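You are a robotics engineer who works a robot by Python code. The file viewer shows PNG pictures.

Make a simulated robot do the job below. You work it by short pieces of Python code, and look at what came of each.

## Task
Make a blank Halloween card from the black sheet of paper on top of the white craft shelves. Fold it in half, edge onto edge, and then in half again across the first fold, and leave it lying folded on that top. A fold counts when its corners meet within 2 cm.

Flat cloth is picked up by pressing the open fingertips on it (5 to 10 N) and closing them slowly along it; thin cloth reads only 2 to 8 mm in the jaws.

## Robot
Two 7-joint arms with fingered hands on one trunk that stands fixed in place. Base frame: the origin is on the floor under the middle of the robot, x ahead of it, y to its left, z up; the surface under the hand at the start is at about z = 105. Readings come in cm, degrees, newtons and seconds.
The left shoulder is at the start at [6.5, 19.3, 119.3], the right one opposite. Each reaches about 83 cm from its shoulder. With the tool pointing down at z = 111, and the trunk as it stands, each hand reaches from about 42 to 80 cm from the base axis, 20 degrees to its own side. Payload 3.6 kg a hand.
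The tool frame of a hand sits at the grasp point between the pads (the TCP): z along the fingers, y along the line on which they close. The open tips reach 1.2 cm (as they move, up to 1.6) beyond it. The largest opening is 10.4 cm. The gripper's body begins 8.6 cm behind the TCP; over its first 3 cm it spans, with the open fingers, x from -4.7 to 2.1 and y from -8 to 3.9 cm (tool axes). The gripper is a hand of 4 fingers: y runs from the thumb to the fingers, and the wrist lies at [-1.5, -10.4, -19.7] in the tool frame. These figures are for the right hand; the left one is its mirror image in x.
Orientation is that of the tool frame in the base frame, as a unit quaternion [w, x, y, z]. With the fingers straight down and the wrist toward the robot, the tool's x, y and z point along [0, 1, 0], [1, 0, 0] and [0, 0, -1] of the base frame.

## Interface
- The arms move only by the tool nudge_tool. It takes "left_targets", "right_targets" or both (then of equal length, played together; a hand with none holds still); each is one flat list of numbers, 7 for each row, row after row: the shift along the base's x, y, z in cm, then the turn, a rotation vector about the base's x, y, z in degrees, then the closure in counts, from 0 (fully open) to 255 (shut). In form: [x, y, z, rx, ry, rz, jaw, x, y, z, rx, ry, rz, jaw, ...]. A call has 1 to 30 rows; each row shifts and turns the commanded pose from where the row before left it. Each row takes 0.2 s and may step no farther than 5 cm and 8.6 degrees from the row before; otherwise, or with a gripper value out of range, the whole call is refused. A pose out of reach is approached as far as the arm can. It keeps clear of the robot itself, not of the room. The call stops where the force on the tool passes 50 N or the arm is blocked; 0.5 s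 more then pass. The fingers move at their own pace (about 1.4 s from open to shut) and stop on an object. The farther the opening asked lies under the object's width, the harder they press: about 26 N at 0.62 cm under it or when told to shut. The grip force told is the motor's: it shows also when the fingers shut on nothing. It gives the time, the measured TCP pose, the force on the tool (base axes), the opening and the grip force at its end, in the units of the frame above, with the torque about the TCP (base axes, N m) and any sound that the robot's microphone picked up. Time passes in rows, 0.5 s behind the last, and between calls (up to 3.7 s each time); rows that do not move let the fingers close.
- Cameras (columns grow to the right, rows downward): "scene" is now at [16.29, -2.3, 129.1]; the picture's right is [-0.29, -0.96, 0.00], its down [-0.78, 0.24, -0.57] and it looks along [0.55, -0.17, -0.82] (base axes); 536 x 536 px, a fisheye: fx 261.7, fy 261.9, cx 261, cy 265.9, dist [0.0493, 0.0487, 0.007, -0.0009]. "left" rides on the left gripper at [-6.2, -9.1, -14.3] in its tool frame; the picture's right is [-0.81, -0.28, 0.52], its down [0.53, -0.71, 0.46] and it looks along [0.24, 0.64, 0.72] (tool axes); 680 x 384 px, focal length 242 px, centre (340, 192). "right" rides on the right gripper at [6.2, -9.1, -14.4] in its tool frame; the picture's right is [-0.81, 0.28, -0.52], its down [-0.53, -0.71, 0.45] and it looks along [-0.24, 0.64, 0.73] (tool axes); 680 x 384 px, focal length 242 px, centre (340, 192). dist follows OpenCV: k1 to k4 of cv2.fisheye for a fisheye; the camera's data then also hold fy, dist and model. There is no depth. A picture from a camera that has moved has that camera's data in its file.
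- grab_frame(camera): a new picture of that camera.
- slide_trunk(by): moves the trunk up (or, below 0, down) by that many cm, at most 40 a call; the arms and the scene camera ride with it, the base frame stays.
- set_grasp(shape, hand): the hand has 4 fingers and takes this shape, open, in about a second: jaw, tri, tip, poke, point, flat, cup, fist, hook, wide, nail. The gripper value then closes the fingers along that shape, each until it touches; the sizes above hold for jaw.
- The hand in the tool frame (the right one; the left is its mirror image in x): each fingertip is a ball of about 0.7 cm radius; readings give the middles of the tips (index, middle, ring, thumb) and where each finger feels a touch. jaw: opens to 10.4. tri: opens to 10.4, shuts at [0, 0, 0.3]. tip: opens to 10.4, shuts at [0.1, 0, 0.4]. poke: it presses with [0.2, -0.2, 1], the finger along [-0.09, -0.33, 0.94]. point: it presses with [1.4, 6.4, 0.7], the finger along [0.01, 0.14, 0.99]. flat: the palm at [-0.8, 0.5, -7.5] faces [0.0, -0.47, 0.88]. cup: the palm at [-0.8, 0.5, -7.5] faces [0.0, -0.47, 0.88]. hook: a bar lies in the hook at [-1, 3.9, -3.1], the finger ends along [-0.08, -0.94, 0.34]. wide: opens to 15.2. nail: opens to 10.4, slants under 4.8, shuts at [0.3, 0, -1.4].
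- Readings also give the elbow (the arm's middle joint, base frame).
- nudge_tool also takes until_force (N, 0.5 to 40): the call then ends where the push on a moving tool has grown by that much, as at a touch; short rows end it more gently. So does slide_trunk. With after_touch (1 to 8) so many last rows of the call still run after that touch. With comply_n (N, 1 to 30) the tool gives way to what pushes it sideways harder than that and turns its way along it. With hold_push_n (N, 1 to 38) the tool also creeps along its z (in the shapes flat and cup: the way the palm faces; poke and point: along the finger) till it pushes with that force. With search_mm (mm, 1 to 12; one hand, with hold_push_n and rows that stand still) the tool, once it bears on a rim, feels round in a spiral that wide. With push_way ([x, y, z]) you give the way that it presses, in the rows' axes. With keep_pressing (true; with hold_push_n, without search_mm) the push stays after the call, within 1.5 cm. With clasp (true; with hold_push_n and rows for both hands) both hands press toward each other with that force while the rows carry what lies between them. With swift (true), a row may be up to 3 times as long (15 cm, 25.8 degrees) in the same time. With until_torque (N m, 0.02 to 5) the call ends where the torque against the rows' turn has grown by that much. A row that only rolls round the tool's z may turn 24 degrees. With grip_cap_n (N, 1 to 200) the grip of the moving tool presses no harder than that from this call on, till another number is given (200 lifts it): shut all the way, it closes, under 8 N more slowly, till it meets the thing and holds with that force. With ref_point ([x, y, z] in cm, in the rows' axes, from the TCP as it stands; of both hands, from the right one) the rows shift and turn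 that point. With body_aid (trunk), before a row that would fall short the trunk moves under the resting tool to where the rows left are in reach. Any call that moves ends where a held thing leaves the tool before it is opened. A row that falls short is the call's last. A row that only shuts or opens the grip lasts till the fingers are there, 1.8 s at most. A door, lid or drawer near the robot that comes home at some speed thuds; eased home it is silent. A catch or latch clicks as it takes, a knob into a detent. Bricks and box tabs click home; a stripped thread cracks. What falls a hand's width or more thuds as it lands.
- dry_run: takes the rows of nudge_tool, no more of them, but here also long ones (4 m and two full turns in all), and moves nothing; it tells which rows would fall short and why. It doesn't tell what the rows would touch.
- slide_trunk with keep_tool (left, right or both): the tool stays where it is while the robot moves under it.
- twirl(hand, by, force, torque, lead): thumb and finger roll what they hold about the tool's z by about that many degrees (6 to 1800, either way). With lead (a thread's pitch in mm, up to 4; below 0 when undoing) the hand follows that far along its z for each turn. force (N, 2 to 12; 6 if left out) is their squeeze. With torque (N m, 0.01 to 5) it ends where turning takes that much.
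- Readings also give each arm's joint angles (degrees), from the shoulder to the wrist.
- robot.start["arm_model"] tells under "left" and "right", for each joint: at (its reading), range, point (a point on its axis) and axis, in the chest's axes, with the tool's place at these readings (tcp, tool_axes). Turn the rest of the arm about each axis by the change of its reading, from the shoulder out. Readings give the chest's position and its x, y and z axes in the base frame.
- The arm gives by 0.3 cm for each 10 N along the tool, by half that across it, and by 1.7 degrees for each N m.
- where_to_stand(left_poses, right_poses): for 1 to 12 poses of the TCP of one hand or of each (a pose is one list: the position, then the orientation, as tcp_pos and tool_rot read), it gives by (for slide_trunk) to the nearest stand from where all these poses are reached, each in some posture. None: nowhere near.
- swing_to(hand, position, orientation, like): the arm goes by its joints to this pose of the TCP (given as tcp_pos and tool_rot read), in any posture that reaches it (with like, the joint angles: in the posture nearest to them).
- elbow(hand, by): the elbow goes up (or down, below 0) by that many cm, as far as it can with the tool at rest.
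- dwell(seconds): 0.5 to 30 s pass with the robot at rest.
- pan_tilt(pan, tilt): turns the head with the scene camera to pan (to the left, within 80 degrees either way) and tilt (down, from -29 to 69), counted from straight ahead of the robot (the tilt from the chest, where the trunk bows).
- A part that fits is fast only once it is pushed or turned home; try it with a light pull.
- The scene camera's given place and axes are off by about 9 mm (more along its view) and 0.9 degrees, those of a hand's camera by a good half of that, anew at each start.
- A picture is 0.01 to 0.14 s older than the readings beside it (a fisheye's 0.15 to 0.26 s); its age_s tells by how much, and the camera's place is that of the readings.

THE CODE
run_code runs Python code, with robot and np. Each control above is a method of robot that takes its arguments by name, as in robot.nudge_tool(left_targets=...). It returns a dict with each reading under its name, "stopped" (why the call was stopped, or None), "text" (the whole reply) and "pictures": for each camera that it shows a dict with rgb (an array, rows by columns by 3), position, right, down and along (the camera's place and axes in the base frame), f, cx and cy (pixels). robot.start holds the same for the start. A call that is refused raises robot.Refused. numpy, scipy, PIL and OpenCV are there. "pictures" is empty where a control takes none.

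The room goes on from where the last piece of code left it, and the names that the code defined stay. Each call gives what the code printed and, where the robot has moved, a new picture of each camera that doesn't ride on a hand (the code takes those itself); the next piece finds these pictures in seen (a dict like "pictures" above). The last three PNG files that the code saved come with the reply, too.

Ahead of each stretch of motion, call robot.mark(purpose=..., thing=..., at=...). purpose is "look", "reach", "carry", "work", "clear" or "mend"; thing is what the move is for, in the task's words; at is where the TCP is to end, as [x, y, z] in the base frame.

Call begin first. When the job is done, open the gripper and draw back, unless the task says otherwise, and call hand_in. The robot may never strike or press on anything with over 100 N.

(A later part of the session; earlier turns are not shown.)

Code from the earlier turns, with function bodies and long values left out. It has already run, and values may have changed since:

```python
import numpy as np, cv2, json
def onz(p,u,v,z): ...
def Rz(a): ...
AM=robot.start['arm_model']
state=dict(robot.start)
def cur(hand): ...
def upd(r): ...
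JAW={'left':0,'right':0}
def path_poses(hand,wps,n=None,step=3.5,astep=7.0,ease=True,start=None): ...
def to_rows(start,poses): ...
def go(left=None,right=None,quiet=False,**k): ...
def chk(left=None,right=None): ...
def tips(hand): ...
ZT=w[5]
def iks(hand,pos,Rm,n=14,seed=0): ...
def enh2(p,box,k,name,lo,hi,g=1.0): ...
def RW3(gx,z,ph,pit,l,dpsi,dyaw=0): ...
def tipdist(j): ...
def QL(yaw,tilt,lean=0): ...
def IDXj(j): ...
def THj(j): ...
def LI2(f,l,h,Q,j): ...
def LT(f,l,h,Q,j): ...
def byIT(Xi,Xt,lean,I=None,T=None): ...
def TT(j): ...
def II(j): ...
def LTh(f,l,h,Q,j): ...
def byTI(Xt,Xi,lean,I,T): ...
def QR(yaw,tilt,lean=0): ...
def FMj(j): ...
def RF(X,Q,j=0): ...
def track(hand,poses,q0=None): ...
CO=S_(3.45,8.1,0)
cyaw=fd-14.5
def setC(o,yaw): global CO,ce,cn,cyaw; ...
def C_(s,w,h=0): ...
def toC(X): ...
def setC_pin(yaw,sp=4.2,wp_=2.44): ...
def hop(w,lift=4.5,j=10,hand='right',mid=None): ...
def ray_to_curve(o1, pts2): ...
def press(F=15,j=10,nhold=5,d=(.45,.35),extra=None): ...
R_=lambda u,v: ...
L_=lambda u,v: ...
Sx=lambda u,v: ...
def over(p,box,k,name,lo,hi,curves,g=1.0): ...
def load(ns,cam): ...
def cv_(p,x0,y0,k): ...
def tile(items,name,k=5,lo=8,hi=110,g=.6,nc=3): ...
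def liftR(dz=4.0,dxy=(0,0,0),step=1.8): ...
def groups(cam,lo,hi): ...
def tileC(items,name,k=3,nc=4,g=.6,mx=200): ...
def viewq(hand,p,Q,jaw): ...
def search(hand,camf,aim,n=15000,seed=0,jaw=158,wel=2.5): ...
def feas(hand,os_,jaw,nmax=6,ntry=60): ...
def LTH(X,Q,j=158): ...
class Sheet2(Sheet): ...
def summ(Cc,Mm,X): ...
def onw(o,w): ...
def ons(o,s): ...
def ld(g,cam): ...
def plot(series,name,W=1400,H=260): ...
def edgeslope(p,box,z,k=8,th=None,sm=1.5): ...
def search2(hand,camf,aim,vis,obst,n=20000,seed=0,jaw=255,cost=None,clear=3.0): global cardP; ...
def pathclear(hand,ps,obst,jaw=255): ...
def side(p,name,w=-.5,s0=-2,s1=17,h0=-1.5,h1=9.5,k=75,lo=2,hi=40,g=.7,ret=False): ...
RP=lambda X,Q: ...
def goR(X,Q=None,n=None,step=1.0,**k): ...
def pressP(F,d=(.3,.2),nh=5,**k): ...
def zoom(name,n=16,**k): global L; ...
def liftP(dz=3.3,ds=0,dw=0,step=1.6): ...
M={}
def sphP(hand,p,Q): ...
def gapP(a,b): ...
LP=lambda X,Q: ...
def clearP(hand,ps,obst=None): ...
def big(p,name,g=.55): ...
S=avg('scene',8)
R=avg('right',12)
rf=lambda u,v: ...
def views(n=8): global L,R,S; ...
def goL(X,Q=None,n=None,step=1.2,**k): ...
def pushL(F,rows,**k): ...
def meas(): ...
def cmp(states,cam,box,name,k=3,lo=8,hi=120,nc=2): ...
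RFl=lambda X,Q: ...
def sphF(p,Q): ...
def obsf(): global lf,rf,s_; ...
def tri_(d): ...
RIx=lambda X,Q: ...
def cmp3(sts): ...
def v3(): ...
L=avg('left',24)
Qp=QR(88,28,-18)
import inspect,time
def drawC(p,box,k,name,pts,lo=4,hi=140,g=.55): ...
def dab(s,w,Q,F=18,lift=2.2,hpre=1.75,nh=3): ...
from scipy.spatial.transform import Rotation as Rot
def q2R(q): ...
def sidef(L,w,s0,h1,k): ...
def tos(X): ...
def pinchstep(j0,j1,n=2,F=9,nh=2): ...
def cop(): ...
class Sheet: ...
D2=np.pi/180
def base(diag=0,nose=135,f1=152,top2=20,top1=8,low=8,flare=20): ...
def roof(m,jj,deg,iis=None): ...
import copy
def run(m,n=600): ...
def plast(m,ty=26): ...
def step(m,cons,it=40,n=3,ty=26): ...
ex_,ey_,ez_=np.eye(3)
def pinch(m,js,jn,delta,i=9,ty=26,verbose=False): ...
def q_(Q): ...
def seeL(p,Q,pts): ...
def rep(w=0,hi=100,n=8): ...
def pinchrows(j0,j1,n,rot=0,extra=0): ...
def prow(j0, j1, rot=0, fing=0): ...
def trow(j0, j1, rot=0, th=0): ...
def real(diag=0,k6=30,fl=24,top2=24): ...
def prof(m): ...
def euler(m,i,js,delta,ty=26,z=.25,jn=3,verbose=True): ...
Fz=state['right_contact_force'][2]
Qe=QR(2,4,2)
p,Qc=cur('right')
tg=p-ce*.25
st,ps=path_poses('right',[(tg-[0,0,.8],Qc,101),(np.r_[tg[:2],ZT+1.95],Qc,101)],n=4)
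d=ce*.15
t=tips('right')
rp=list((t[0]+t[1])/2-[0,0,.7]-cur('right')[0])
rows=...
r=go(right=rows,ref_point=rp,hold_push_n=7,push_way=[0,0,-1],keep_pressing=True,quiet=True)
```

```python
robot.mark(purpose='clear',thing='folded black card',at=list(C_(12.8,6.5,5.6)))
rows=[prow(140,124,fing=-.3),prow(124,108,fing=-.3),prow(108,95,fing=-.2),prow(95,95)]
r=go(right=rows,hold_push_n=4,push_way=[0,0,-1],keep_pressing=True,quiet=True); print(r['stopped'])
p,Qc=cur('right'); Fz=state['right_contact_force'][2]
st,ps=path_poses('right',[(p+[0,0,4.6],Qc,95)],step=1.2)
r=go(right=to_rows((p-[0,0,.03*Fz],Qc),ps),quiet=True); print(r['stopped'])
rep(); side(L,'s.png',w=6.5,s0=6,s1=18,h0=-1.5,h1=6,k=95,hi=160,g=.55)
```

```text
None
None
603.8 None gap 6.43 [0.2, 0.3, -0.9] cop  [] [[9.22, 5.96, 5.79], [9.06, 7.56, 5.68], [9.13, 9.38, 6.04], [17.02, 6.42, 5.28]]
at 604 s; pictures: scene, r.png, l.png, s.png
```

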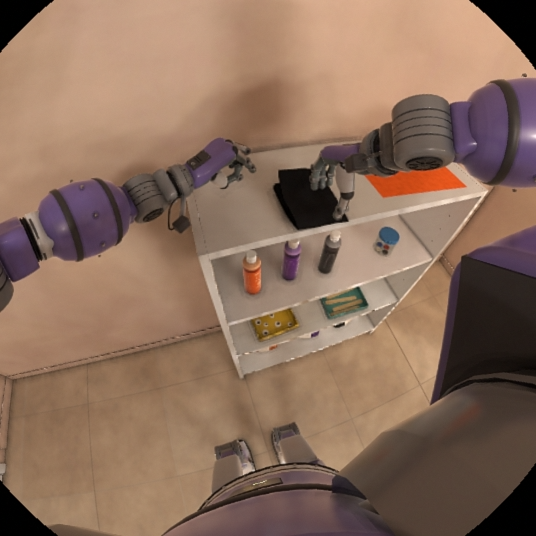

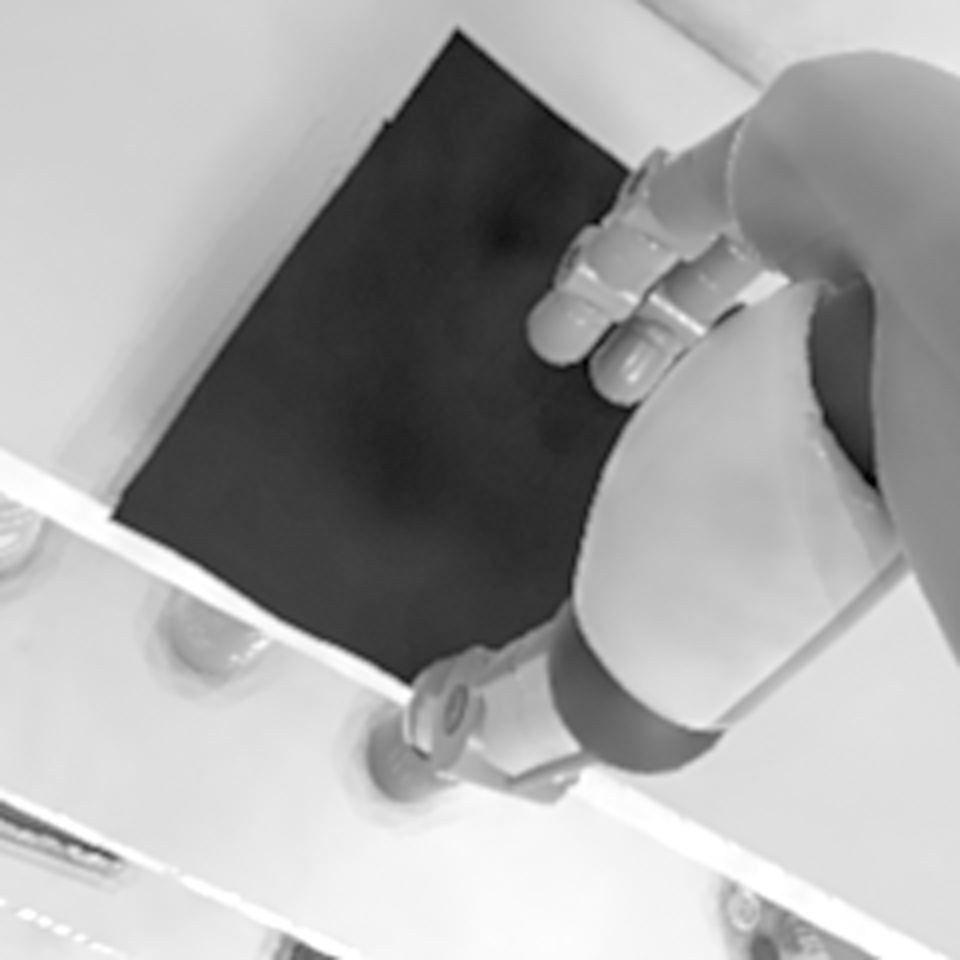

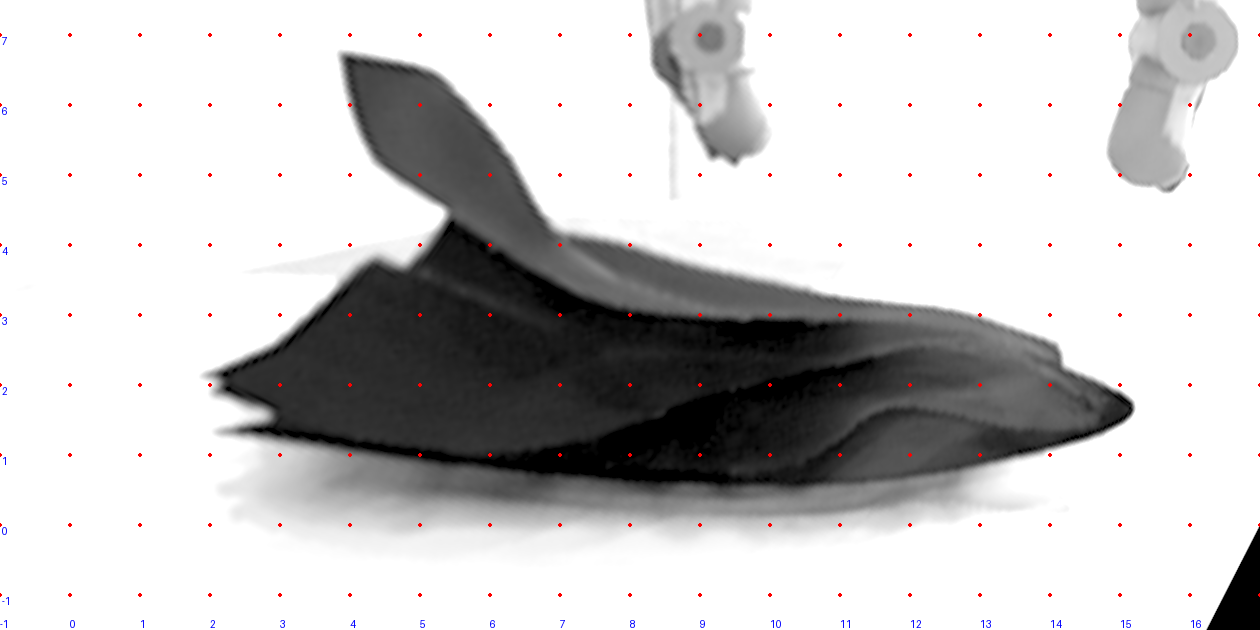

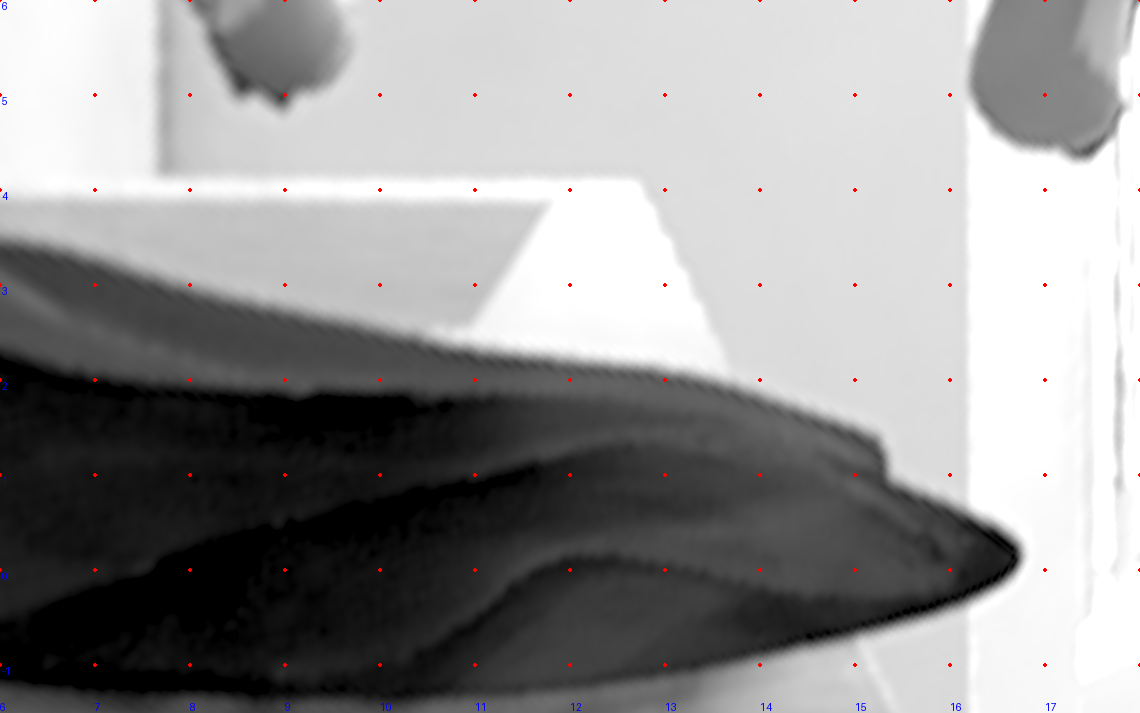

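```python
def real2(diag=0,g=.0010):
    m=base(diag=diag,top2=22,top1=0,low=6,flare=25); m.g=g; m.seti(9,8,range(4,6)); m.seti(11,-35,range(4),lay=(0,)); m.seti(13,-36,range(5),lay=(0,)); m.seti(1,12); return m
def L4edge(m): return np.round([m.X[m.id(i,0),2] for i in range(7,15)],1).tolist()
def ridge(m): return np.round([m.X[m.id(i,6),2] for i in range(7,15)],1).tolist()
t=time.time()
for diag in (0,1):
    m0=real2(diag); print('diag',diag,run(m0,900),L4edge(m0),ridge(m0))
    A=lambda m,js=(0,1):m.seti(11,30,js,lay=(0,))
    B=lambda m:m.seti(13,30,(0,),lay=(0,))
    Cc=lambda m,i=10,js=(5,):m.seti(i,33,js)
    for nm,fs in (('A1',[lambda m:A(m,(0,))]),('A2',[A]),('A2+B',[A,B]),('C10',[Cc]),('C10x2',[lambda m:Cc(m,10,(4,5))]),('A2+C10x2',[A,lambda m:Cc(m,10,(4,5))]),('A2+B+C10x2',[A,B,lambda m:Cc(m,10,(4,5))]),('A2+B+C11x2',[A,B,lambda m:Cc(m,11,(4,5))])):
        m=copy.deepcopy(m0)
        for f in fs: f(m)
        print('   ',nm,run(m,500),L4edge(m))
print(time.time()-t)
```

```text
diag 0 h c1..4 [0.3 1.8 4.3 6.4] ridge [0.5 4.9] nose [0.8 0.6 0.5] max 6.4 | d14 6.23 d12 1.43 d34 2.21 dr 4.47 [0.8, 1.8, 2.8, 3.0, 3.1, 4.1, 4.8, 6.4] [0.5, 1.3, 2.0, 2.4, 2.8, 3.4, 3.9, 4.9]
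    A1 h c1..4 [0.3 1.8 4.3 6.4] ridge [0.5 4.9] nose [0.8 0.6 0.5] max 6.4 | d14 6.23 d12 1.43 d34 2.21 dr 4.47 [0.8, 1.8, 2.8, 3.0, 3.1, 4.1, 4.8, 6.4]
    A2 h c1..4 [0.3 1.8 4.1 5.7] ridge [0.6 4.4] nose [0.8 0.6 0.5] max 5.7 | d14 5.53 d12 1.43 d34 1.76 dr 3.94 [0.8, 1.8, 2.8, 3.1, 3.4, 3.8, 4.3, 5.7]
    A2+B h c1..4 [0.3 1.8 3.8 5.2] ridge [0.5 4.1] nose [0.8 0.6 0.5] max 5.2 | d14 4.98 d12 1.45 d34 1.46 dr 3.63 [0.8, 1.8, 2.8, 3.1, 3.6, 3.7, 3.9, 5.2]
    C10 h c1..4 [0.3 1.8 3.6 5. ] ridge [0.6 3.9] nose [0.8 0.6 0.5] max 5.0 | d14 4.74 d12 1.45 d34 1.40 dr 3.41 [0.8, 1.8, 2.8, 3.2, 3.7, 3.8, 4.3, 5.0]
    C10x2 h c1..4 [0.3 1.8 3.1 4.1] ridge [0.5 3.3] nose [0.8 0.6 0.5] max 4.1 | d14 3.81 d12 1.46 d34 1.04 dr 2.78 [0.8, 1.7, 2.7, 2.9, 3.3, 3.3, 3.6, 4.1]
    A2+C10x2 h c1..4 [0.3 1.8 2.4 3. ] ridge [0.5 2.3] nose [0.7 0.6 0.4] max 3.1 | d14 2.71 d12 1.46 d34 0.60 dr 1.88 [0.7, 1.7, 2.6, 2.8, 2.9, 2.7, 2.7, 3.0]
    A2+B+C10x2 h c1..4 [0.3 1.8 2.4 3. ] ridge [0.5 2.3] nose [0.7 0.6 0.4] max 3.1 | d14 2.71 d12 1.46 d34 0.60 dr 1.88 [0.7, 1.7, 2.6, 2.8, 2.9, 2.7, 2.7, 3.0]
    A2+B+C11x2 h c1..4 [0.3 1.8 2.4 3. ] ridge [0.5 2.3] nose [0.7 0.6 0.4] max 3.1 | d14 2.71 d12 1.46 d34 0.60 dr 1.88 [0.7, 1.7, 2.6, 2.8, 2.9, 2.7, 2.7, 3.0]
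diag 1 h c1..4 [0.4 1.3 4.4 5.2] ridge [0.5 4.8] nose [0.8 0.7 0.5] max 5.2 | d14 4.98 d12 0.94 d34 0.96 dr 4.45 [0.8, 1.7, 2.6, 2.7, 2.6, 3.3, 3.8, 5.2] [0.5, 1.4, 2.1, 2.5, 2.8, 3.3, 3.7, 4.8]
    A1 h c1..4 [0.4 1.3 4.4 5.2] ridge [0.5 4.8] nose [0.8 0.7 0.5] max 5.2 | d14 4.98 d12 0.94 d34 0.96 dr 4.45 [0.8, 1.7, 2.6, 2.7, 2.6, 3.3, 3.8, 5.2]
    A2 h c1..4 [0.4 1.3 4.1 4.7] ridge [0.5 4.5] nose [0.7 0.7 0.5] max 4.7 | d14 4.42 d12 0.93 d34 0.61 dr 4.13 [0.7, 1.7, 2.7, 2.8, 3.0, 3.1, 3.4, 4.7]
    A2+B h c1..4 [0.4 1.3 3.8 4.4] ridge [0.5 4.1] nose [0.8 0.7 0.5] max 4.4 | d14 4.09 d12 0.95 d34 0.63 dr 3.68 [0.8, 1.7, 2.7, 2.9, 3.3, 3.2, 3.2, 4.4]
    C10 h c1..4 [0.4 1.3 3.8 4. ] ridge [0.5 3.9] nose [0.8 0.7 0.5] max 4.1 | d14 3.63 d12 0.95 d34 0.16 dr 3.45 [0.8, 1.7, 2.7, 2.9, 3.2, 3.1, 3.5, 4.0]
    C10x2 h c1..4 [0.4 1.3 3.  3.1] ridge [0.4 3.1] nose [0.7 0.6 0.5] max 3.3 | d14 2.79 d12 0.94 d34 0.15 dr 2.70 [0.7, 1.7, 2.6, 2.7, 2.9, 2.7, 2.9, 3.1]
    A2+C10x2 h c1..4 [0.4 1.3 2.2 2.3] ridge [0.4 2.3] nose [0.7 0.6 0.5] max 2.7 | d14 1.95 d12 0.92 d34 0.10 dr 1.94 [0.7, 1.6, 2.5, 2.5, 2.6, 2.2, 2.2, 2.3]
    A2+B+C10x2 h c1..4 [0.4 1.3 2.2 2.3] ridge [0.4 2.3] nose [0.7 0.6 0.5] max 2.7 | d14 1.95 d12 0.92 d34 0.10 dr 1.94 [0.7, 1.6, 2.5, 2.5, 2.6, 2.2, 2.2, 2.3]
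    A2+B+C11x2 h c1..4 [0.4 1.3 2.2 2.3] ridge [0.4 2.3] nose [0.7 0.6 0.5] max 2.7 | d14 1.95 d12 0.92 d34 0.10 dr 1.94 [0.7, 1.6, 2.5, 2.5, 2.6, 2.2, 2.2, 2.3]
51.98836278915405
at 604 s; pictures: none, as the robot has not moved
```

```python
def seti(m,i,deg,js=range(6),lay=(0,1)):
    if 0 in lay: m.t0[m.line_i(i,js)]=deg*D2
    if 1 in lay: m.t0[m.line_i(i,[11-j for j in js])]=-deg*D2
def backroll(m,i,j,delta,ty=35,z=.2,verbose=True):
    P0=m.P.copy(); v=m.id(i,j); vp=m.id(0,6); vp2=m.id(1,5); h0=m.X[v,2]; xp=m.X[vp].copy()
    pin=[(vp,ex_,xp[0],100,False),(vp,ey_,xp[1],100,False),(vp,ez_,0,100,False),(m.id(0,5),ez_,0,10,False),(m.id(7,6),ey_,m.X[m.id(7,6),1],2,False)]
    for f in (.5,1): step(m,pin+[(v,-ez_,-(h0+(z-h0)*f),100,True)],ty=ty)
    x0=m.X[v].copy(); m.P=P0[P0[:,2]!=1]
    for k in range(8,i):
        for jj in range(13): m.X[m.id(k,jj),2]+=.3
    floor=[(m.id(k,jj),ez_,.1,100,True) for k in range(9,15) for jj in range(13)]
    for d in np.linspace(0,delta,int(delta/.4)+2)[1:]:
        il=int(round(-(x0[0]-d)/2)); low=[(m.id(min(il,6),jj),-ez_,-.1,100,True) for jj in (j,12-j)]
        step(m,pin+floor+low+[(v,ez_,z,100,False),(v,ex_,x0[0]-d,30,False),(v,ey_,x0[1],10,False)],ty=ty,it=30)
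    if verbose: print('   loaded',[np.round(m.X[m.id(k,j)][[0,2]],1).tolist() for k in range(6,13)],'F',round(30*(m.X[v,0]-(x0[0]-delta))*.29,1),'left',[np.round(m.X[m.id(k,0)][[0,2]],1).tolist() for k in (7,8,9,10,14)])
    for d in np.linspace(delta,0,6)[1:-1]:
        m.cons=pin+floor+[(v,-ex_,-(x0[0]-d),30,True)]; m.solve(30)
    m.cons=floor; m.solve(100); m.P=P0; m.cons=[]; m.solve(600)
t=time.time()
m0=real2(0); print(run(m0,900))
res={}
for i,j,d in ((10,5,2.2),(10,5,3.0),(10,4,3.0),(11,5,3.0),(11,5,4.0)):
    m=copy.deepcopy(m0); backroll(m,i,j,d); res[i,j,d]=m
    print(i,j,d,m.report(),'ds',np.round(m.X[m.id(14,0),:2]-m.X[0,:2],1),np.round(m.X[m.id(14,6),:2]-m.X[6,:2],1)); print('     ',prof(m))
    m=copy.deepcopy(m); seti(m,11,30,(0,1),lay=(0,)); print('      + L4 pinch',run(m,500))
print(time.time()-t)
```

```text
h c1..4 [0.3 1.8 4.3 6.4] ridge [0.5 4.9] nose [0.8 0.6 0.5] max 6.4 | d14 6.23 d12 1.43 d34 2.21 dr 4.47
   loaded [[-11.7, -0.0], [-13.7, 0.0], [-13.0, 1.9], [-11.0, 1.7], [-9.7, 0.3], [-7.7, 0.1], [-5.7, 0.3]] F 1.3 left [[-14.0, 0.1], [-12.4, 1.3], [-10.6, 2.1], [-8.7, 1.6], [-1.3, 2.2]]
10 5 2.2 h c1..4 [0.3 1.7 2.  3.8] ridge [0.5 2.1] nose [0.8 0.6 0.4] max 3.8 | d14 3.57 d12 1.33 d34 1.84 dr 1.69 ds [-0.8  0.2] [-0.5  0.1]
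      7:[135, 135, 135, 135, 135, 135] 8:[0, 0, 7, 19, 32, 45] 9:[22, 22, 22, 22, 8, 8] 10:[0, 0, 0, 0, -1, -13] 11:[-35, -35, -35, -35, 0, 0] 12:[0, 0, 0, 0, 0, 0] 13:[-36, -36, -36, -36, -36, -25]
      + L4 pinch h c1..4 [0.3 1.6 1.9 2.9] ridge [0.5 1.7] nose [0.7 0.5 0.4] max 2.9 | d14 2.65 d12 1.28 d34 1.07 dr 1.30
   loaded [[-11.7, 0.0], [-13.7, 0.1], [-13.7, 2.1], [-11.7, 1.8], [-10.5, 0.3], [-8.5, 0.1], [-6.5, 0.3]] F 1.4 left [[-13.9, 0.1], [-12.5, 1.5], [-10.7, 2.4], [-8.8, 1.7], [-1.5, 2.1]]
10 5 3.0 h c1..4 [0.3 1.1 1.5 2.9] ridge [0.5 1.5] nose [0.6 0.4 0.3] max 2.9 | d14 2.75 d12 0.78 d34 1.51 dr 1.32 ds [-0.8  0.4] [-0.8  0.3]
      7:[135, 135, 135, 135, 135, 134] 8:[0, 11, 25, 39, 54, 69] 9:[22, 22, 22, 22, 8, 8] 10:[0, 0, 0, 0, -5, -17] 11:[-35, -35, -35, -35, 0, 0] 12:[0, 0, 0, 0, 0, 0] 13:[-36, -36, -36, -36, -36, -25]
      + L4 pinch h c1..4 [0.3 1.3 1.6 2.4] ridge [0.6 1.5] nose [0.5 0.4 0.3] max 2.4 | d14 2.22 d12 1.00 d34 0.84 dr 1.28
   loaded [[-11.8, 0.1], [-13.8, -0.0], [-14.0, 2.0], [-12.0, 1.6], [-10.5, 0.3], [-8.5, 0.1], [-6.5, 0.3]] F 1.6 left [[-14.2, -0.0], [-13.9, 2.0], [-12.0, 2.6], [-10.4, 1.5], [-3.3, 2.1]]
10 4 3.0 h c1..4 [0.3 0.7 1.1 2.4] ridge [0.7 1.7] nose [0.1 0.2 0.3] max 2.4 | d14 2.39 d12 0.40 d34 1.35 dr 1.59 ds [-0.5 -1.1] [-0.5 -1.1]
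      7:[135, 135, 135, 135, 134, 131] 8:[32, 41, 50, 61, 71, 78] 9:[22, 22, 22, 22, 8, 8] 10:[0, 0, 0, 0, 0, 0] 11:[-35, -35, -35, -35, 0, 0] 12:[0, 0, 0, 0, 0, 0] 13:[-36, -36, -36, -36, -36, -25]
      + L4 pinch h c1..4 [0.3 0.7 1.  1.7] ridge [0.7 1.5] nose [0.1 0.2 0.3] max 2.0 | d14 1.70 d12 0.41 d34 0.65 dr 1.51
   loaded [[-11.7, -0.0], [-13.7, 0.0], [-12.8, 1.8], [-11.3, 3.2], [-9.8, 1.8], [-8.6, 0.2], [-6.6, 0.2]] F 0.9 left [[-13.9, -0.0], [-12.6, 1.5], [-11.0, 2.8], [-9.0, 2.5], [-1.7, 1.6]]
11 5 3.0 h c1..4 [0.3 1.7 2.  3.7] ridge [0.5 2.1] nose [0.7 0.6 0.4] max 3.7 | d14 3.51 d12 1.37 d34 1.81 dr 1.77 ds [-0.8  0.3] [-0.6  0.2]
      7:[135, 135, 135, 135, 135, 135] 8:[0, 0, 0, 0, 0, 0] 9:[22, 22, 26, 34, 41, 48] 10:[0, 0, 0, 0, 0, 0] 11:[-35, -35, -35, -35, -9, -13] 12:[0, 0, 0, 0, 0, 0] 13:[-36, -36, -36, -36, -36, -25]
      + L4 pinch h c1..4 [0.3 1.8 1.9 2.9] ridge [0.5 1.8] nose [0.7 0.6 0.4] max 2.9 | d14 2.61 d12 1.41 d34 0.99 dr 1.46
   loaded [[-11.6, -0.0], [-13.6, 0.0], [-13.0, 1.9], [-11.8, 3.5], [-10.6, 1.9], [-9.6, 0.2], [-7.6, 0.1]] F 0.8 left [[-13.8, 0.0], [-12.6, 1.6], [-11.2, 3.0], [-9.3, 2.6], [-2.1, 1.4]]
11 5 4.0 h c1..4 [0.3 1.2 1.4 3. ] ridge [0.5 1.5] nose [0.6 0.5 0.4] max 3.0 | d14 2.84 d12 0.87 d34 1.59 dr 1.49 ds [-0.9  0.5] [-1.1  0.3]
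      7:[135, 135, 135, 135, 135, 135] 8:[0, 0, 0, 0, 0, 0] 9:[25, 32, 42, 52, 61, 69] 10:[0, 0, 0, 0, 0, 0] 11:[-35, -35, -35, -35, -16, -22] 12:[0, 0, 0, 0, 0, 0] 13:[-36, -36, -36, -36, -36, -25]
      + L4 pinch h c1..4 [0.3 1.5 1.6 2.3] ridge [0.6 1.4] nose [0.6 0.4 0.3] max 2.8 | d14 2.19 d12 1.18 d34 0.71 dr 1.51
78.31011939048767
at 604 s; pictures: none, as the robot has not moved
```

```python
obsf()
rc=cv_(R,200,120,4); lf=sidef(L,0,-1,7.5,70)
tri_({'nl':(rc(111,518),lf(1134,408)),'c4':(rc(458,28),lf(339,52))})
print(onz(*rc(410,683),ZT+.6))
COnow,yawnow=CO.copy(),cyaw
setC([57.5,-12.5,ZT],-2)
best=[]
for yr,tr,lr in ((80,40,0),(80,42,8),(88,40,0),(88,42,10),(72,42,10)):
    Qr=QR(yr,tr,lr); pr=RP(C_(.8,10.3,.9),Qr)
    o=track('right',[(np.array([46,-22,112.]),QR(20,10,0)),(np.array([52,-24,112.]),QR(55,25,0)),pr[:2]])[-1]
    print((yr,tr,lr),o,clearP('right',[pr])[0][1])
    for yl,tl,ll in ((-51,30,4),(-51,40,4),(-40,38,-10),(-35,35,0),(-60,40,-12)):
        Ql=QL(yl,tl,ll); print('     ',(yl,tl,ll),[gapP(LP(C_(s,8.3,h),Ql),pr) for s,h in ((7,4.2),(7.1,1),(10.3,1))],end='')
    print()
for yl,tl,ll in ((-51,30,4),(-51,40,4),(-40,38,-10),(-35,35,0),(-60,40,-12)):
    Ql=QL(yl,tl,ll); print((yl,tl,ll),track('left',[LP(C_(7,2,7),Ql)[:2],LP(C_(7.1,8.3,1),Ql)[:2],LP(C_(10.3,8.3,1),Ql)[:2]])[1:],clearP('left',[LP(C_(7.1,8.3,1),Ql)])[0][1])
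setC(COnow,yawnow); print(np.array(AM['left']['range']).T)
```

```text
nl [ 38.21 -18.55 106.39] [15.29  0.1   1.62] [0.07, 0.07]
c4 [ 49.95 -18.81 111.54] [3.56 0.77 6.77] [0.03, 0.03]
[ 38.45 -25.32 105.37]
(80, 40, 0) (array([-66., 147.,  11.,  56.,  54.,  77.,  48.]), np.float64(3.38)) 0.1
      (-51, 30, 4) [4.7, 4.3, 6.8]      (-51, 40, 4) [4.6, 4.8, 7.6]      (-40, 38, -10) [4.6, 4.7, 7.8]      (-35, 35, 0) [4.6, 4.7, 7.7]      (-60, 40, -12) [4.7, 4.8, 7.6]
(80, 42, 8) (array([-66., 147.,  10.,  56.,  55.,  78.,  55.]), np.float64(4.37)) 0.1
      (-51, 30, 4) [5.0, 4.8, 7.3]      (-51, 40, 4) [5.0, 4.8, 7.9]      (-40, 38, -10) [5.0, 4.7, 7.8]      (-35, 35, 0) [4.9, 4.7, 7.8]      (-60, 40, -12) [5.0, 4.8, 7.9]
(88, 40, 0) (array([-66., 147.,  13.,  54.,  48.,  79.,  49.]), np.float64(4.95)) 0.1
      (-51, 30, 4) [4.8, 4.5, 7.0]      (-51, 40, 4) [4.8, 4.8, 7.8]      (-40, 38, -10) [4.8, 4.7, 7.8]      (-35, 35, 0) [4.8, 4.7, 7.8]      (-60, 40, -12) [4.9, 4.8, 7.8]
(88, 42, 10) (array([-66., 147.,  13.,  54.,  49.,  80.,  58.]), np.float64(6.12)) 0.1
      (-51, 30, 4) [5.1, 4.8, 7.4]      (-51, 40, 4) [5.1, 4.8, 7.9]      (-40, 38, -10) [5.1, 4.7, 7.8]      (-35, 35, 0) [5.1, 4.7, 7.8]      (-60, 40, -12) [5.2, 4.8, 7.9]
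(72, 42, 10) (array([-66., 147.,   8.,  58.,  62.,  75.,  55.]), np.float64(2.98)) 0.1
      (-51, 30, 4) [4.9, 4.7, 7.3]      (-51, 40, 4) [4.9, 4.8, 7.6]      (-40, 38, -10) [4.9, 4.7, 7.5]      (-35, 35, 0) [4.9, 4.7, 7.5]      (-60, 40, -12) [5.0, 4.8, 7.6]
(-51, 30, 4) [(array([  81.,   13.,  -88.,   89., -156.,   31., -123.]), np.float64(0.0)), (array([  78.,   14.,  -87.,   97., -161.,   37., -120.]), np.float64(0.0))] 0.2
(-51, 40, 4) [(array([  59.,   11.,  -67.,   91., -164.,   28., -142.]), np.float64(0.0)), (array([  49.,   10.,  -59.,   99., -164.,   35., -153.]), np.float64(0.0))] 0.2
(-40, 38, -10) [(array([  47.,    1.,  -50.,   93., -164.,   43., -172.]), np.float64(3.33)), (array([  44.,    3.,  -50.,  100., -164.,   47., -172.]), np.float64(4.02))] 0.2
(-35, 35, 0) [(array([ 128.,  -23., -146.,   94., -164.,   50.,  -30.]), np.float64(2.01)), (array([ 129.,  -23., -144.,  100., -164.,   56.,  -29.]), np.float64(1.73))] 0.2
(-60, 40, -12) [(array([  69.,   14.,  -79.,   90., -164.,   21., -147.]), np.float64(0.0)), (array([  62.,   15.,  -73.,   98., -164.,   27., -154.]), np.float64(0.0))] 0.2
[[ -66.  -23. -147.    2. -164. -115. -172.]
 [ 170.  147.  147.  144.  164.  115.  172.]]
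at 604 s; pictures: none, as the robot has not moved
```

```python
sv=(state['chest position'],state['chest axes'])
state['chest position'],state['chest axes']=[4.69,-0.02,120.07],[[0.8985,0.0,-0.4391],[0.0,1.0,-0.0001],[0.4391,0.0001,0.8985]]
setC([57.5,-12.5,ZT],4)
qR=[-36.9,103.2,66.3,92.3,159.1,-68.8,-97.1]; qL=[109.4,32.9,-91.7,91.3,-131.1,-6.7,-148.2]
for yr,tr,lr in ((80,40,0),(70,40,0),(88,40,-8),(80,40,-10),(65,42,10)):
    Qr=QR(yr,tr,lr); pr=RP(C_(.8,10.3,.9),Qr)
    C,Rr=sphP('right',*pr[:2]); hh=C[:,2]-Rr-ZT
    print((yr,tr,lr),track('right',[pr[:2]],qR)[-1],np.sort(hh).round(1)[:6],toC(pr[0]+Qr@np.array([6.2,-9.1,-14.4])),gapP(LP(C_(7.1,8.3,1),QL(-51,30,4)),pr))
Ql=QL(-51,30,4); print(track('left',[LP(C_(7,2,7),Ql)[:2],LP(C_(7.1,8.3,1),Ql)[:2],LP(C_(10.3,8.3,1),Ql)[:2]],qL))
state['chest position'],state['chest axes']=sv; setC(COnow,yawnow)
```

```text
(80, 40, 0) (array([-66., 124.,  87.,  62., 164., -73., -89.]), np.float64(1.66)) [0.1 1.1 1.8 1.9 2.8 3. ] [10.66 25.13  6.14] 3.9
(70, 40, 0) (array([-66., 117.,  87.,  76., 164., -57., -86.]), np.float64(1.34)) [0.1 1.1 1.8 1.9 2.8 3. ] [13.09 23.19  6.14] 3.6
(88, 40, -8) (array([ -66.,  129.,   88.,   54.,  164.,  -82., -100.]), np.float64(1.7)) [0.1 0.9 1.7 1.8 2.5 2.9] [ 9.17 26.29  5.26] 3.7
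(80, 40, -10) (array([-66., 121.,  88.,  68., 164., -68., -98.]), np.float64(1.56)) [0.1 0.9 1.6 1.8 2.2 2.8] [11.46 24.93  5.03] 3.4
(65, 42, 10) (array([-66., 115.,  86.,  78., 164., -53., -75.]), np.float64(2.07)) [0.1 1.1 1.6 1.8 2.5 2.5] [13.46 22.66  6.52] 4.3
[(array([ 121.,   25.,  -87.,  111., -134.,   42., -120.]), np.float64(0.0)), (array([ 112.,   14.,  -88.,  103., -147.,   43., -116.]), np.float64(0.0)), (array([ 111.,   14.,  -88.,  109., -150.,   49., -112.]), np.float64(0.0))]
at 604 s; pictures: none, as the robot has not moved
```

```python
state['chest position'],state['chest axes']=[4.69,-0.02,120.07],[[0.8985,0.0,-0.4391],[0.0,1.0,-0.0001],[0.4391,0.0001,0.8985]]
for X in ((56.5,-23),(55,-27),(55,-20)):
  for yr in (50,62,75,88):
    out=[]
    for tr,lr in ((32,0),(32,-15),(40,0),(40,-15)):
        Qr=QR(yr,tr,lr); pr=RP(np.array([*X,ZT+.9]),Qr)
        q,e=track('right',[RP(np.array([46,-24,110]),Qp)[:2],pr[:2],pr[:2]],qR)[-1]
        out.append('%s %s %.1f'%((tr,lr),q[[0,1,4,5]].astype(int).tolist(),e))
    print(X,yr,' | '.join(out))
state['chest position'],state['chest axes']=sv
```

```text
(56.5, -23) 50 (32, 0) [-40, 108, 162, -26] 0.0 | (32, -15) [-35, 106, 152, -17] 0.0 | (40, 0) [-66, 104, 164, -27] 0.2 | (40, -15) [-65, 102, 164, -20] 0.0
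(56.5, -23) 62 (32, 0) [-52, 112, 164, -44] 0.0 | (32, -15) [-46, 108, 163, -34] 0.0 | (40, 0) [-66, 110, 164, -45] 0.9 | (40, -15) [-66, 107, 164, -38] 0.7
(56.5, -23) 75 (32, 0) [-60, 119, 164, -64] 0.0 | (32, -15) [-57, 114, 164, -54] 0.0 | (40, 0) [-66, 118, 164, -64] 1.5 | (40, -15) [-66, 114, 164, -57] 1.4
(56.5, -23) 88 (32, 0) [-63, 130, 164, -84] 0.0 | (32, -15) [-62, 123, 164, -73] 0.0 | (40, 0) [-66, 130, 164, -85] 1.7 | (40, -15) [-66, 124, 164, -78] 1.7
(55, -27) 50 (32, 0) [-40, 103, 160, -33] 0.0 | (32, -15) [-38, 99, 149, -24] 0.0 | (40, 0) [-66, 100, 164, -33] 0.5 | (40, -15) [-66, 97, 164, -26] 0.2
(55, -27) 62 (32, 0) [-52, 108, 164, -50] 0.0 | (32, -15) [-45, 104, 163, -41] 0.0 | (40, 0) [-66, 106, 164, -51] 1.2 | (40, -15) [-66, 103, 164, -44] 1.0
(55, -27) 75 (32, 0) [-60, 116, 164, -69] 0.0 | (32, -15) [-57, 110, 164, -60] 0.0 | (40, 0) [-66, 115, 164, -70] 1.6 | (40, -15) [-66, 111, 164, -63] 1.5
(55, -27) 88 (32, 0) [-63, 127, 164, -89] 0.0 | (32, -15) [-62, 119, 164, -79] 0.0 | (40, 0) [-66, 127, 164, -91] 1.8 | (40, -15) [-66, 121, 164, -83] 1.8
(55, -20) 50 (32, 0) [-35, 108, 160, -20] 0.0 | (32, -15) [-26, 108, 156, -9] 0.0 | (40, 0) [-64, 103, 164, -20] 0.0 | (40, -15) [-58, 102, 164, -13] 0.0
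(55, -20) 62 (32, 0) [-48, 111, 164, -38] 0.0 | (32, -15) [-44, 108, 160, -28] 0.0 | (40, 0) [-66, 109, 164, -38] 0.6 | (40, -15) [-66, 106, 164, -32] 0.4
(55, -20) 75 (32, 0) [-57, 118, 164, -57] 0.0 | (32, -15) [-53, 113, 164, -47] 0.0 | (40, 0) [-66, 116, 164, -57] 1.2 | (40, -15) [-66, 112, 164, -51] 1.1
(55, -20) 88 (32, 0) [-61, 126, 164, -76] 0.0 | (32, -15) [-60, 120, 164, -66] 0.0 | (40, 0) [-66, 126, 164, -77] 1.6 | (40, -15) [-66, 121, 164, -70] 1.5
at 604 s; pictures: none, as the robot has not moved
```

```python
for yr,tr,lr in ((75,33,-5),(65,33,0),(80,30,-10)):
    Qr=QR(yr,tr,lr)
    wps=[(np.array([46,-19,106.]),QR(4,0,2),95),(np.array([46,-19,112.]),QR(4,0,2),95),(np.array([52,-25,112.]),QR(45,20,0),0),RP(np.array([56.5,-25,ZT+2.5]),Qr),RP(np.array([56.5,-23,ZT+.9]),Qr)]
    st,ps=path_poses('right',wps,n=22)
    print((yr,tr,lr),chk(right=to_rows(st,ps))[:420]); print(track('right',[x[:2] for x in ps])[-1])
    print([(q.round().tolist(),round(e,2)) for q,e in iks('right',*wps[-1][:2]) if e<.3])
```

```text
(75, 33, -5) right hand would fall short: row 17, 18, 19, 20, 21 (row 17: joint 1, 5 at its end (1 is at the shoulder); short by 1.1 cm and 5.0 degrees; another posture of the arm reaches the last pose; with body_aid the robot looks for a place from which the rows are in reach)
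right fingertips at the last pose, as now bent (base frame): [[56.7, -20.0, 107.4], [58.3, -20.4, 107.7], [59.9, -21.0, 108.1], [55.9, -26.7, 103.3]]
(array([-66., 125.,  55.,  78., 164., -43., -94.]), np.float64(6.84))
[([62.0, 35.0, -23.0, 48.0, 109.0, -84.0, -87.0], np.float64(0.0)), ([102.0, 42.0, -134.0, 48.0, -159.0, -69.0, -119.0], np.float64(0.0)), ([97.0, 4.0, 119.0, 48.0, -50.0, -109.0, -130.0], np.float64(0.0)), ([69.0, 42.0, -48.0, 48.0, -50.0, 76.0, 88.0], np.float64(0.0)), ([83.0, 47.0, -84.0, 48.0, -21.0, 69.0, 78.0], np.float64(0.0))]
(65, 33, 0) right hand would fall short: row 18, 19, 20, 21 (row 18: joint 1, 5 at its end (1 is at the shoulder); short by 1.4 cm and 4.0 degrees; another posture of the arm reaches the last pose; with body_aid the robot looks for a place from which the rows are in reach)
right fingertips at the last pose, as now bent (base frame): [[57.3, -20.2, 107.5], [58.9, -20.8, 107.5], [60.3, -21.7, 107.9], [55.0, -26.5, 103.3]]
(array([-66., 123.,  55.,  82., 164., -35., -85.]), np.float64(6.0))
[([73.0, 52.0, -69.0, 60.0, -33.0, 58.0, 93.0], np.float64(0.0)), ([53.0, 36.0, -14.0, 60.0, 102.0, -77.0, -73.0], np.float64(0.0)), ([106.0, 47.0, -134.0, 60.0, -158.0, -56.0, -115.0], np.float64(0.0)), ([101.0, 0.0, 123.0, 60.0, -52.0, -105.0, -128.0], np.float64(0.0)), ([-66.0, 142.0, 21.0, 60.0, 47.0, 62.0, 54.0], np.float64(0.0)), ([60.0, 45.0, -39.0, 60.0, -56.0, 66.0, 102.0], np.float64(0.0)), ([94.0, 52.0, -108.0, 60.0, -1.0, 54.0, 77.0], np.float64(0.0))]
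(80, 30, -10) right hand would fall short: row 17, 18, 19, 20, 21 (row 17: joint 1, 5 at its end (1 is at the shoulder); short by 1.3 cm and 6.0 degrees; another posture of the arm reaches the last pose; with body_aid the robot looks for a place from which the rows are in reach)
right fingertips at the last pose, as now bent (base frame): [[56.3, -19.9, 107.3], [57.9, -20.1, 107.6], [59.5, -20.6, 108.2], [56.3, -26.9, 103.6]]
(array([ -66.,  127.,   55.,   75.,  164.,  -46., -101.]), np.float64(6.25))
[([65.0, 36.0, -28.0, 47.0, 110.0, -86.0, -93.0], np.float64(0.0)), ([102.0, 7.0, 130.0, 47.0, 114.0, 105.0, 42.0], np.float64(0.0)), ([104.0, 40.0, -136.0, 47.0, -161.0, -71.0, -124.0], np.float64(0.0)), ([71.0, 41.0, -49.0, 47.0, -52.0, 79.0, 83.0], np.float64(0.0)), ([98.0, 4.0, 119.0, 47.0, -54.0, -109.0, -136.0], np.float64(0.0)), ([83.0, 45.0, -82.0, 47.0, -26.0, 72.0, 74.0], np.float64(0.0)), ([96.0, 44.0, -114.0, 47.0, -1.0, 70.0, 64.0], np.float64(0.0))]
at 604 s; pictures: scene
```

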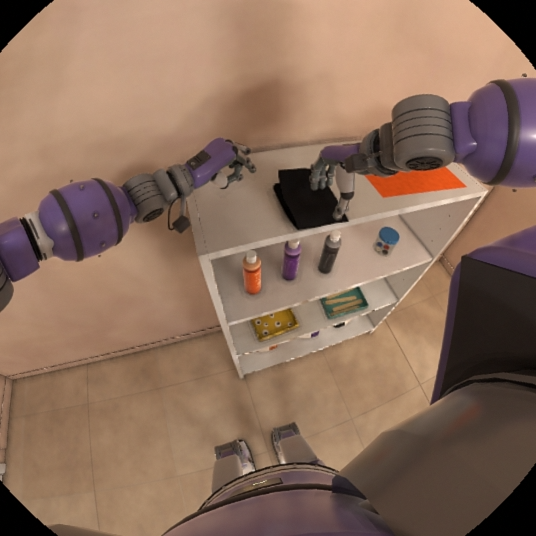

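```python
pr,Qr=cur('right'); Qr2=Rot.from_rotvec(cn*6.5*D2).as_matrix()@Qr
sh=np.array([4.6,6.0,0])
pl,Ql=cur('left'); tL=pl+sh+[-1.7,0,.2]
robot.mark(purpose='carry',thing='folded black card',at=list(np.r_[(pr+sh)[:2],ZT+1.6]))
st2,ps2=path_poses('right',[(np.r_[pr[:2],ZT+4.5],Qr2,95),(np.r_[pr[:2],ZT+2.15],Qr2,95)],n=6)
st,ps=path_poses('left',[(tL,Ql,0)],n=6)
r=go(left=to_rows(st,ps),right=to_rows(st2,ps2),quiet=True); print(r['stopped'],[toC(t).tolist() for t in tips('right')])
n=9; u=np.diff(np.r_[0,(lambda x:.5*x+.5*(3*x*x-2*x**3))(np.arange(1,n+1)/n)])
r=go(right=[[0,0,-.25,0,0,0,95],[0,0,-.15,0,0,0,95]]+[[sh[0]*k,sh[1]*k,0,0,0,0,95] for k in u],hold_push_n=4,push_way=[0,0,-1],keep_pressing=True,quiet=True); print(r['stopped'],state['right_contact_force'],[toC(t).tolist() for t in tips('right')])
p,Qc=cur('right'); Fz=state['right_contact_force'][2]
robot.mark(purpose='clear',thing='folded black card',at=list(p+[0,-3,8]))
st,ps=path_poses('right',[(p+[0,0,4.5],Qc,95),(p+[0,-4,8],Rz(15)@Qc,60)],step=1.8)
r=go(right=to_rows((p-[0,0,.03*Fz],Qc),ps),quiet=True); print(r['stopped'])
if not r['stopped']:
    r=upd(robot.slide_trunk(by=-10,keep_tool='both')); print(r['stopped'],state['right_joint angles'],state['left_joint angles'],state['chest position'])
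setC(CO+sh-ce*1.8,2.0)
views(8); enh2(S,(228,110,370,200),8,'s.png',8,120,.6); big(R,'r.png'); side(L,'l.png',w=0,s0=-2,s1=16,h0=-1.5,h1=7.5,k=70,hi=100,g=.55)
```

```text
None [[9.28, 5.93, 1.67], [9.13, 7.53, 1.55], [9.17, 9.34, 1.91], [17.09, 6.37, 2.07]]
None [-0.4, -0.4, 4.2] [[4.53, 0.06, 1.25], [4.38, 1.66, 1.13], [4.42, 3.48, 1.5], [12.34, 0.51, 1.61]]
None
None [0.4, 115.2, 44.8, 120.8, 101.2, -61.5, 34.3] [116.2, 36.0, -101.3, 93.6, -137.3, -17.2, -137.4] [4.69, 0.06, 120.14]
at 612 s; pictures: scene, s.png, r.png, l.png
```

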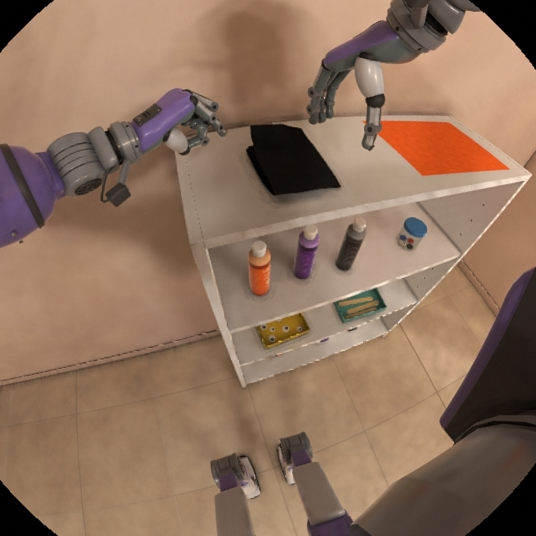

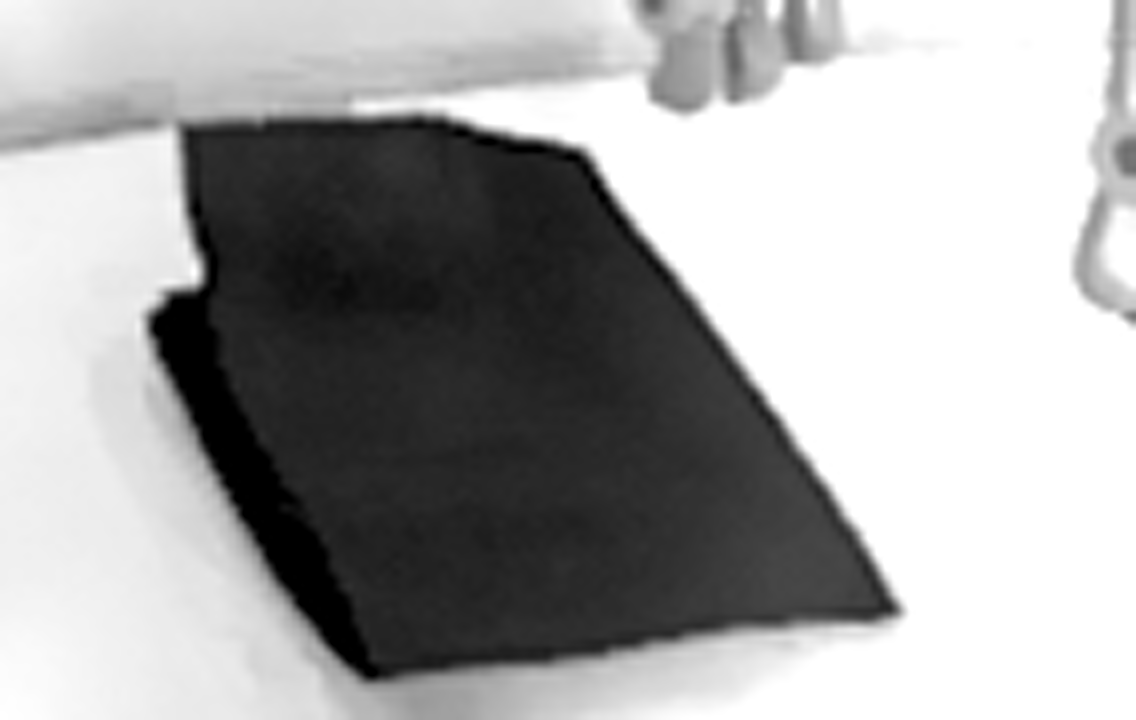

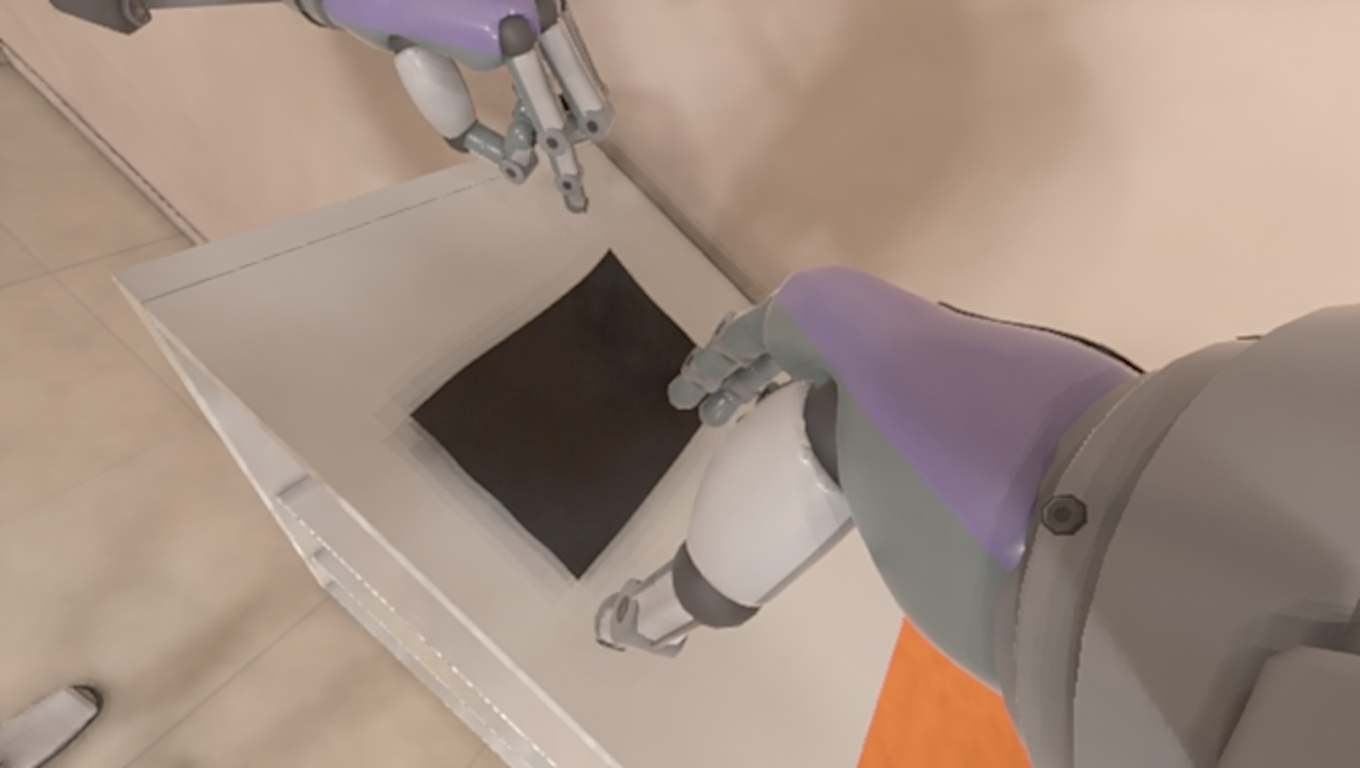

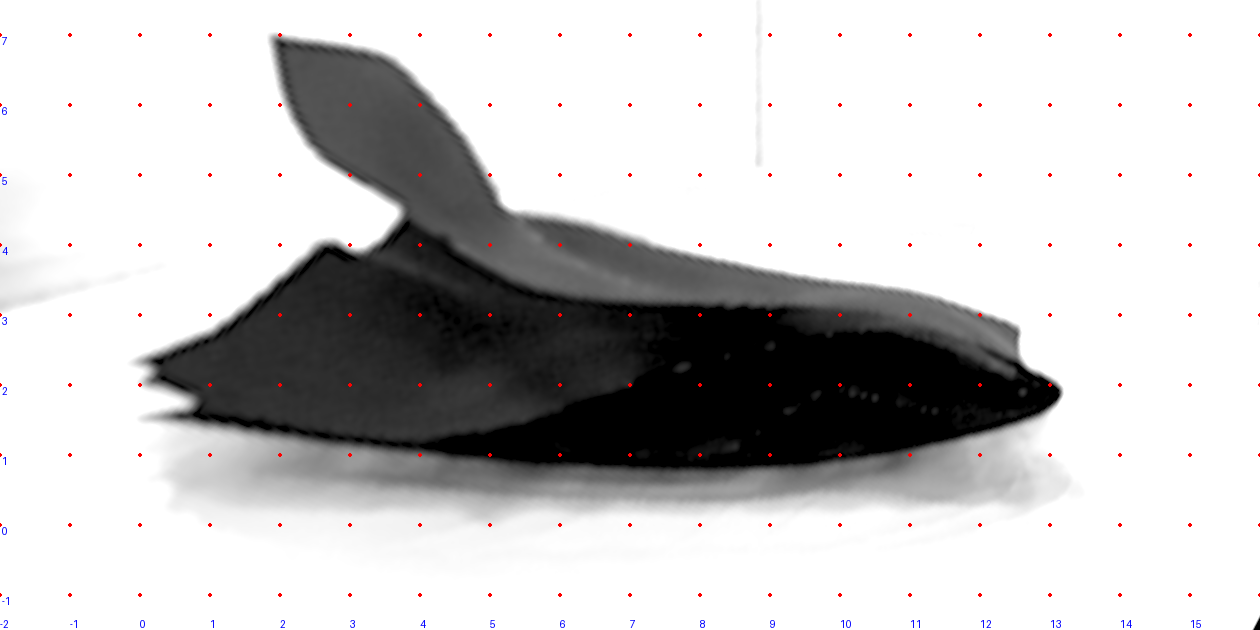

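```python
obsf(); sc=cv_(S,228,110,8); lf=sidef(L,0,-2,7.5,70)
tri_({'c4':(sc(178,122),lf(271,37),rf(610,249)),'nl':(sc(370,680),lf(1061,393),rf(411,414)),'nr':(sc(904,613),rf(578,579),lf(1018,327)),'rt':(sc(588,150),lf(405,213)),'c1':(sc(150,345),lf(140,418)),'c3':(sc(166,295),lf(133,361))})
nl,nr=M['nl'],M['nr']; yaw=np.degrees(np.arctan2(nr[0]-nl[0],nl[1]-nr[1])); print(yaw,np.degrees(np.arctan2(M['c1'][1]-nl[1],M['c1'][0]-nl[0])))
r=upd(robot.set_grasp(shape='poke',hand='right')); JAW['right']=0
Qn=QR(75,33,-5)
wps=[(C_(4,14,7.5),QR(50,18,0),0),RP(C_(1.0,13.8,3.2),Qn)]
st,ps=path_poses('right',wps,step=3,astep=8); rows=to_rows(st,ps)
st3,ps3=path_poses('right',wps+[RP(C_(.8,10.3,.9),Qn)],step=3,astep=8); print(chk(right=to_rows(st3,ps3))[:300])
cardAll=np.array([C_(s,w,h) for s in np.arange(0,13.6,1) for w in np.arange(-.4,11.6,1) for h in np.arange(0,max(1.3+(13.4-s)*.22,(7-w*.28)*(s<4)),.6)])
print(clearP('right',ps))
```

```text
c4 [ 54.69 -12.76 111.64] [1.62 0.72 6.87] [0.03, 0.16, 0.14]
nl [ 42.99 -12.69 106.45] [13.32  0.25  1.68] [0.16, 0.19, 0.03]
nr [ 43.09 -23.69 105.46] [13.6  11.24  0.69] [0.05, 0.07, 0.03]
rt [ 57.33 -23.12 108.27] [-0.65 11.17  3.5 ] [0.19, 0.19]
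c1 [ 56.33 -12.31 105.98] [-0.03  0.33  1.21] [0.28, 0.28]
c3 [ 56.85 -12.87 106.76] [-0.53  0.91  1.99] [0.19, 0.19]
0.5450642446471765 1.6484839216953633
every row is in reach
right fingertips at the last pose, as now bent (base frame): [[56.0, -22.4, 105.7], [55.9, -25.8, 109.4], [57.3, -26.8, 109.9], [54.3, -24.6, 108.9]]
[(6.4, 8.3), (6.0, 8.2), (5.7, 8.0), (5.2, 7.7), (4.8, 7.2), (4.2, 6.7), (3.7, 6.2), (3.3, 5.5), (2.8, 4.7), (2.5, 3.8), (2.4, 3.0), (2.4, 2.4)]
at 614 s; pictures: scene
```

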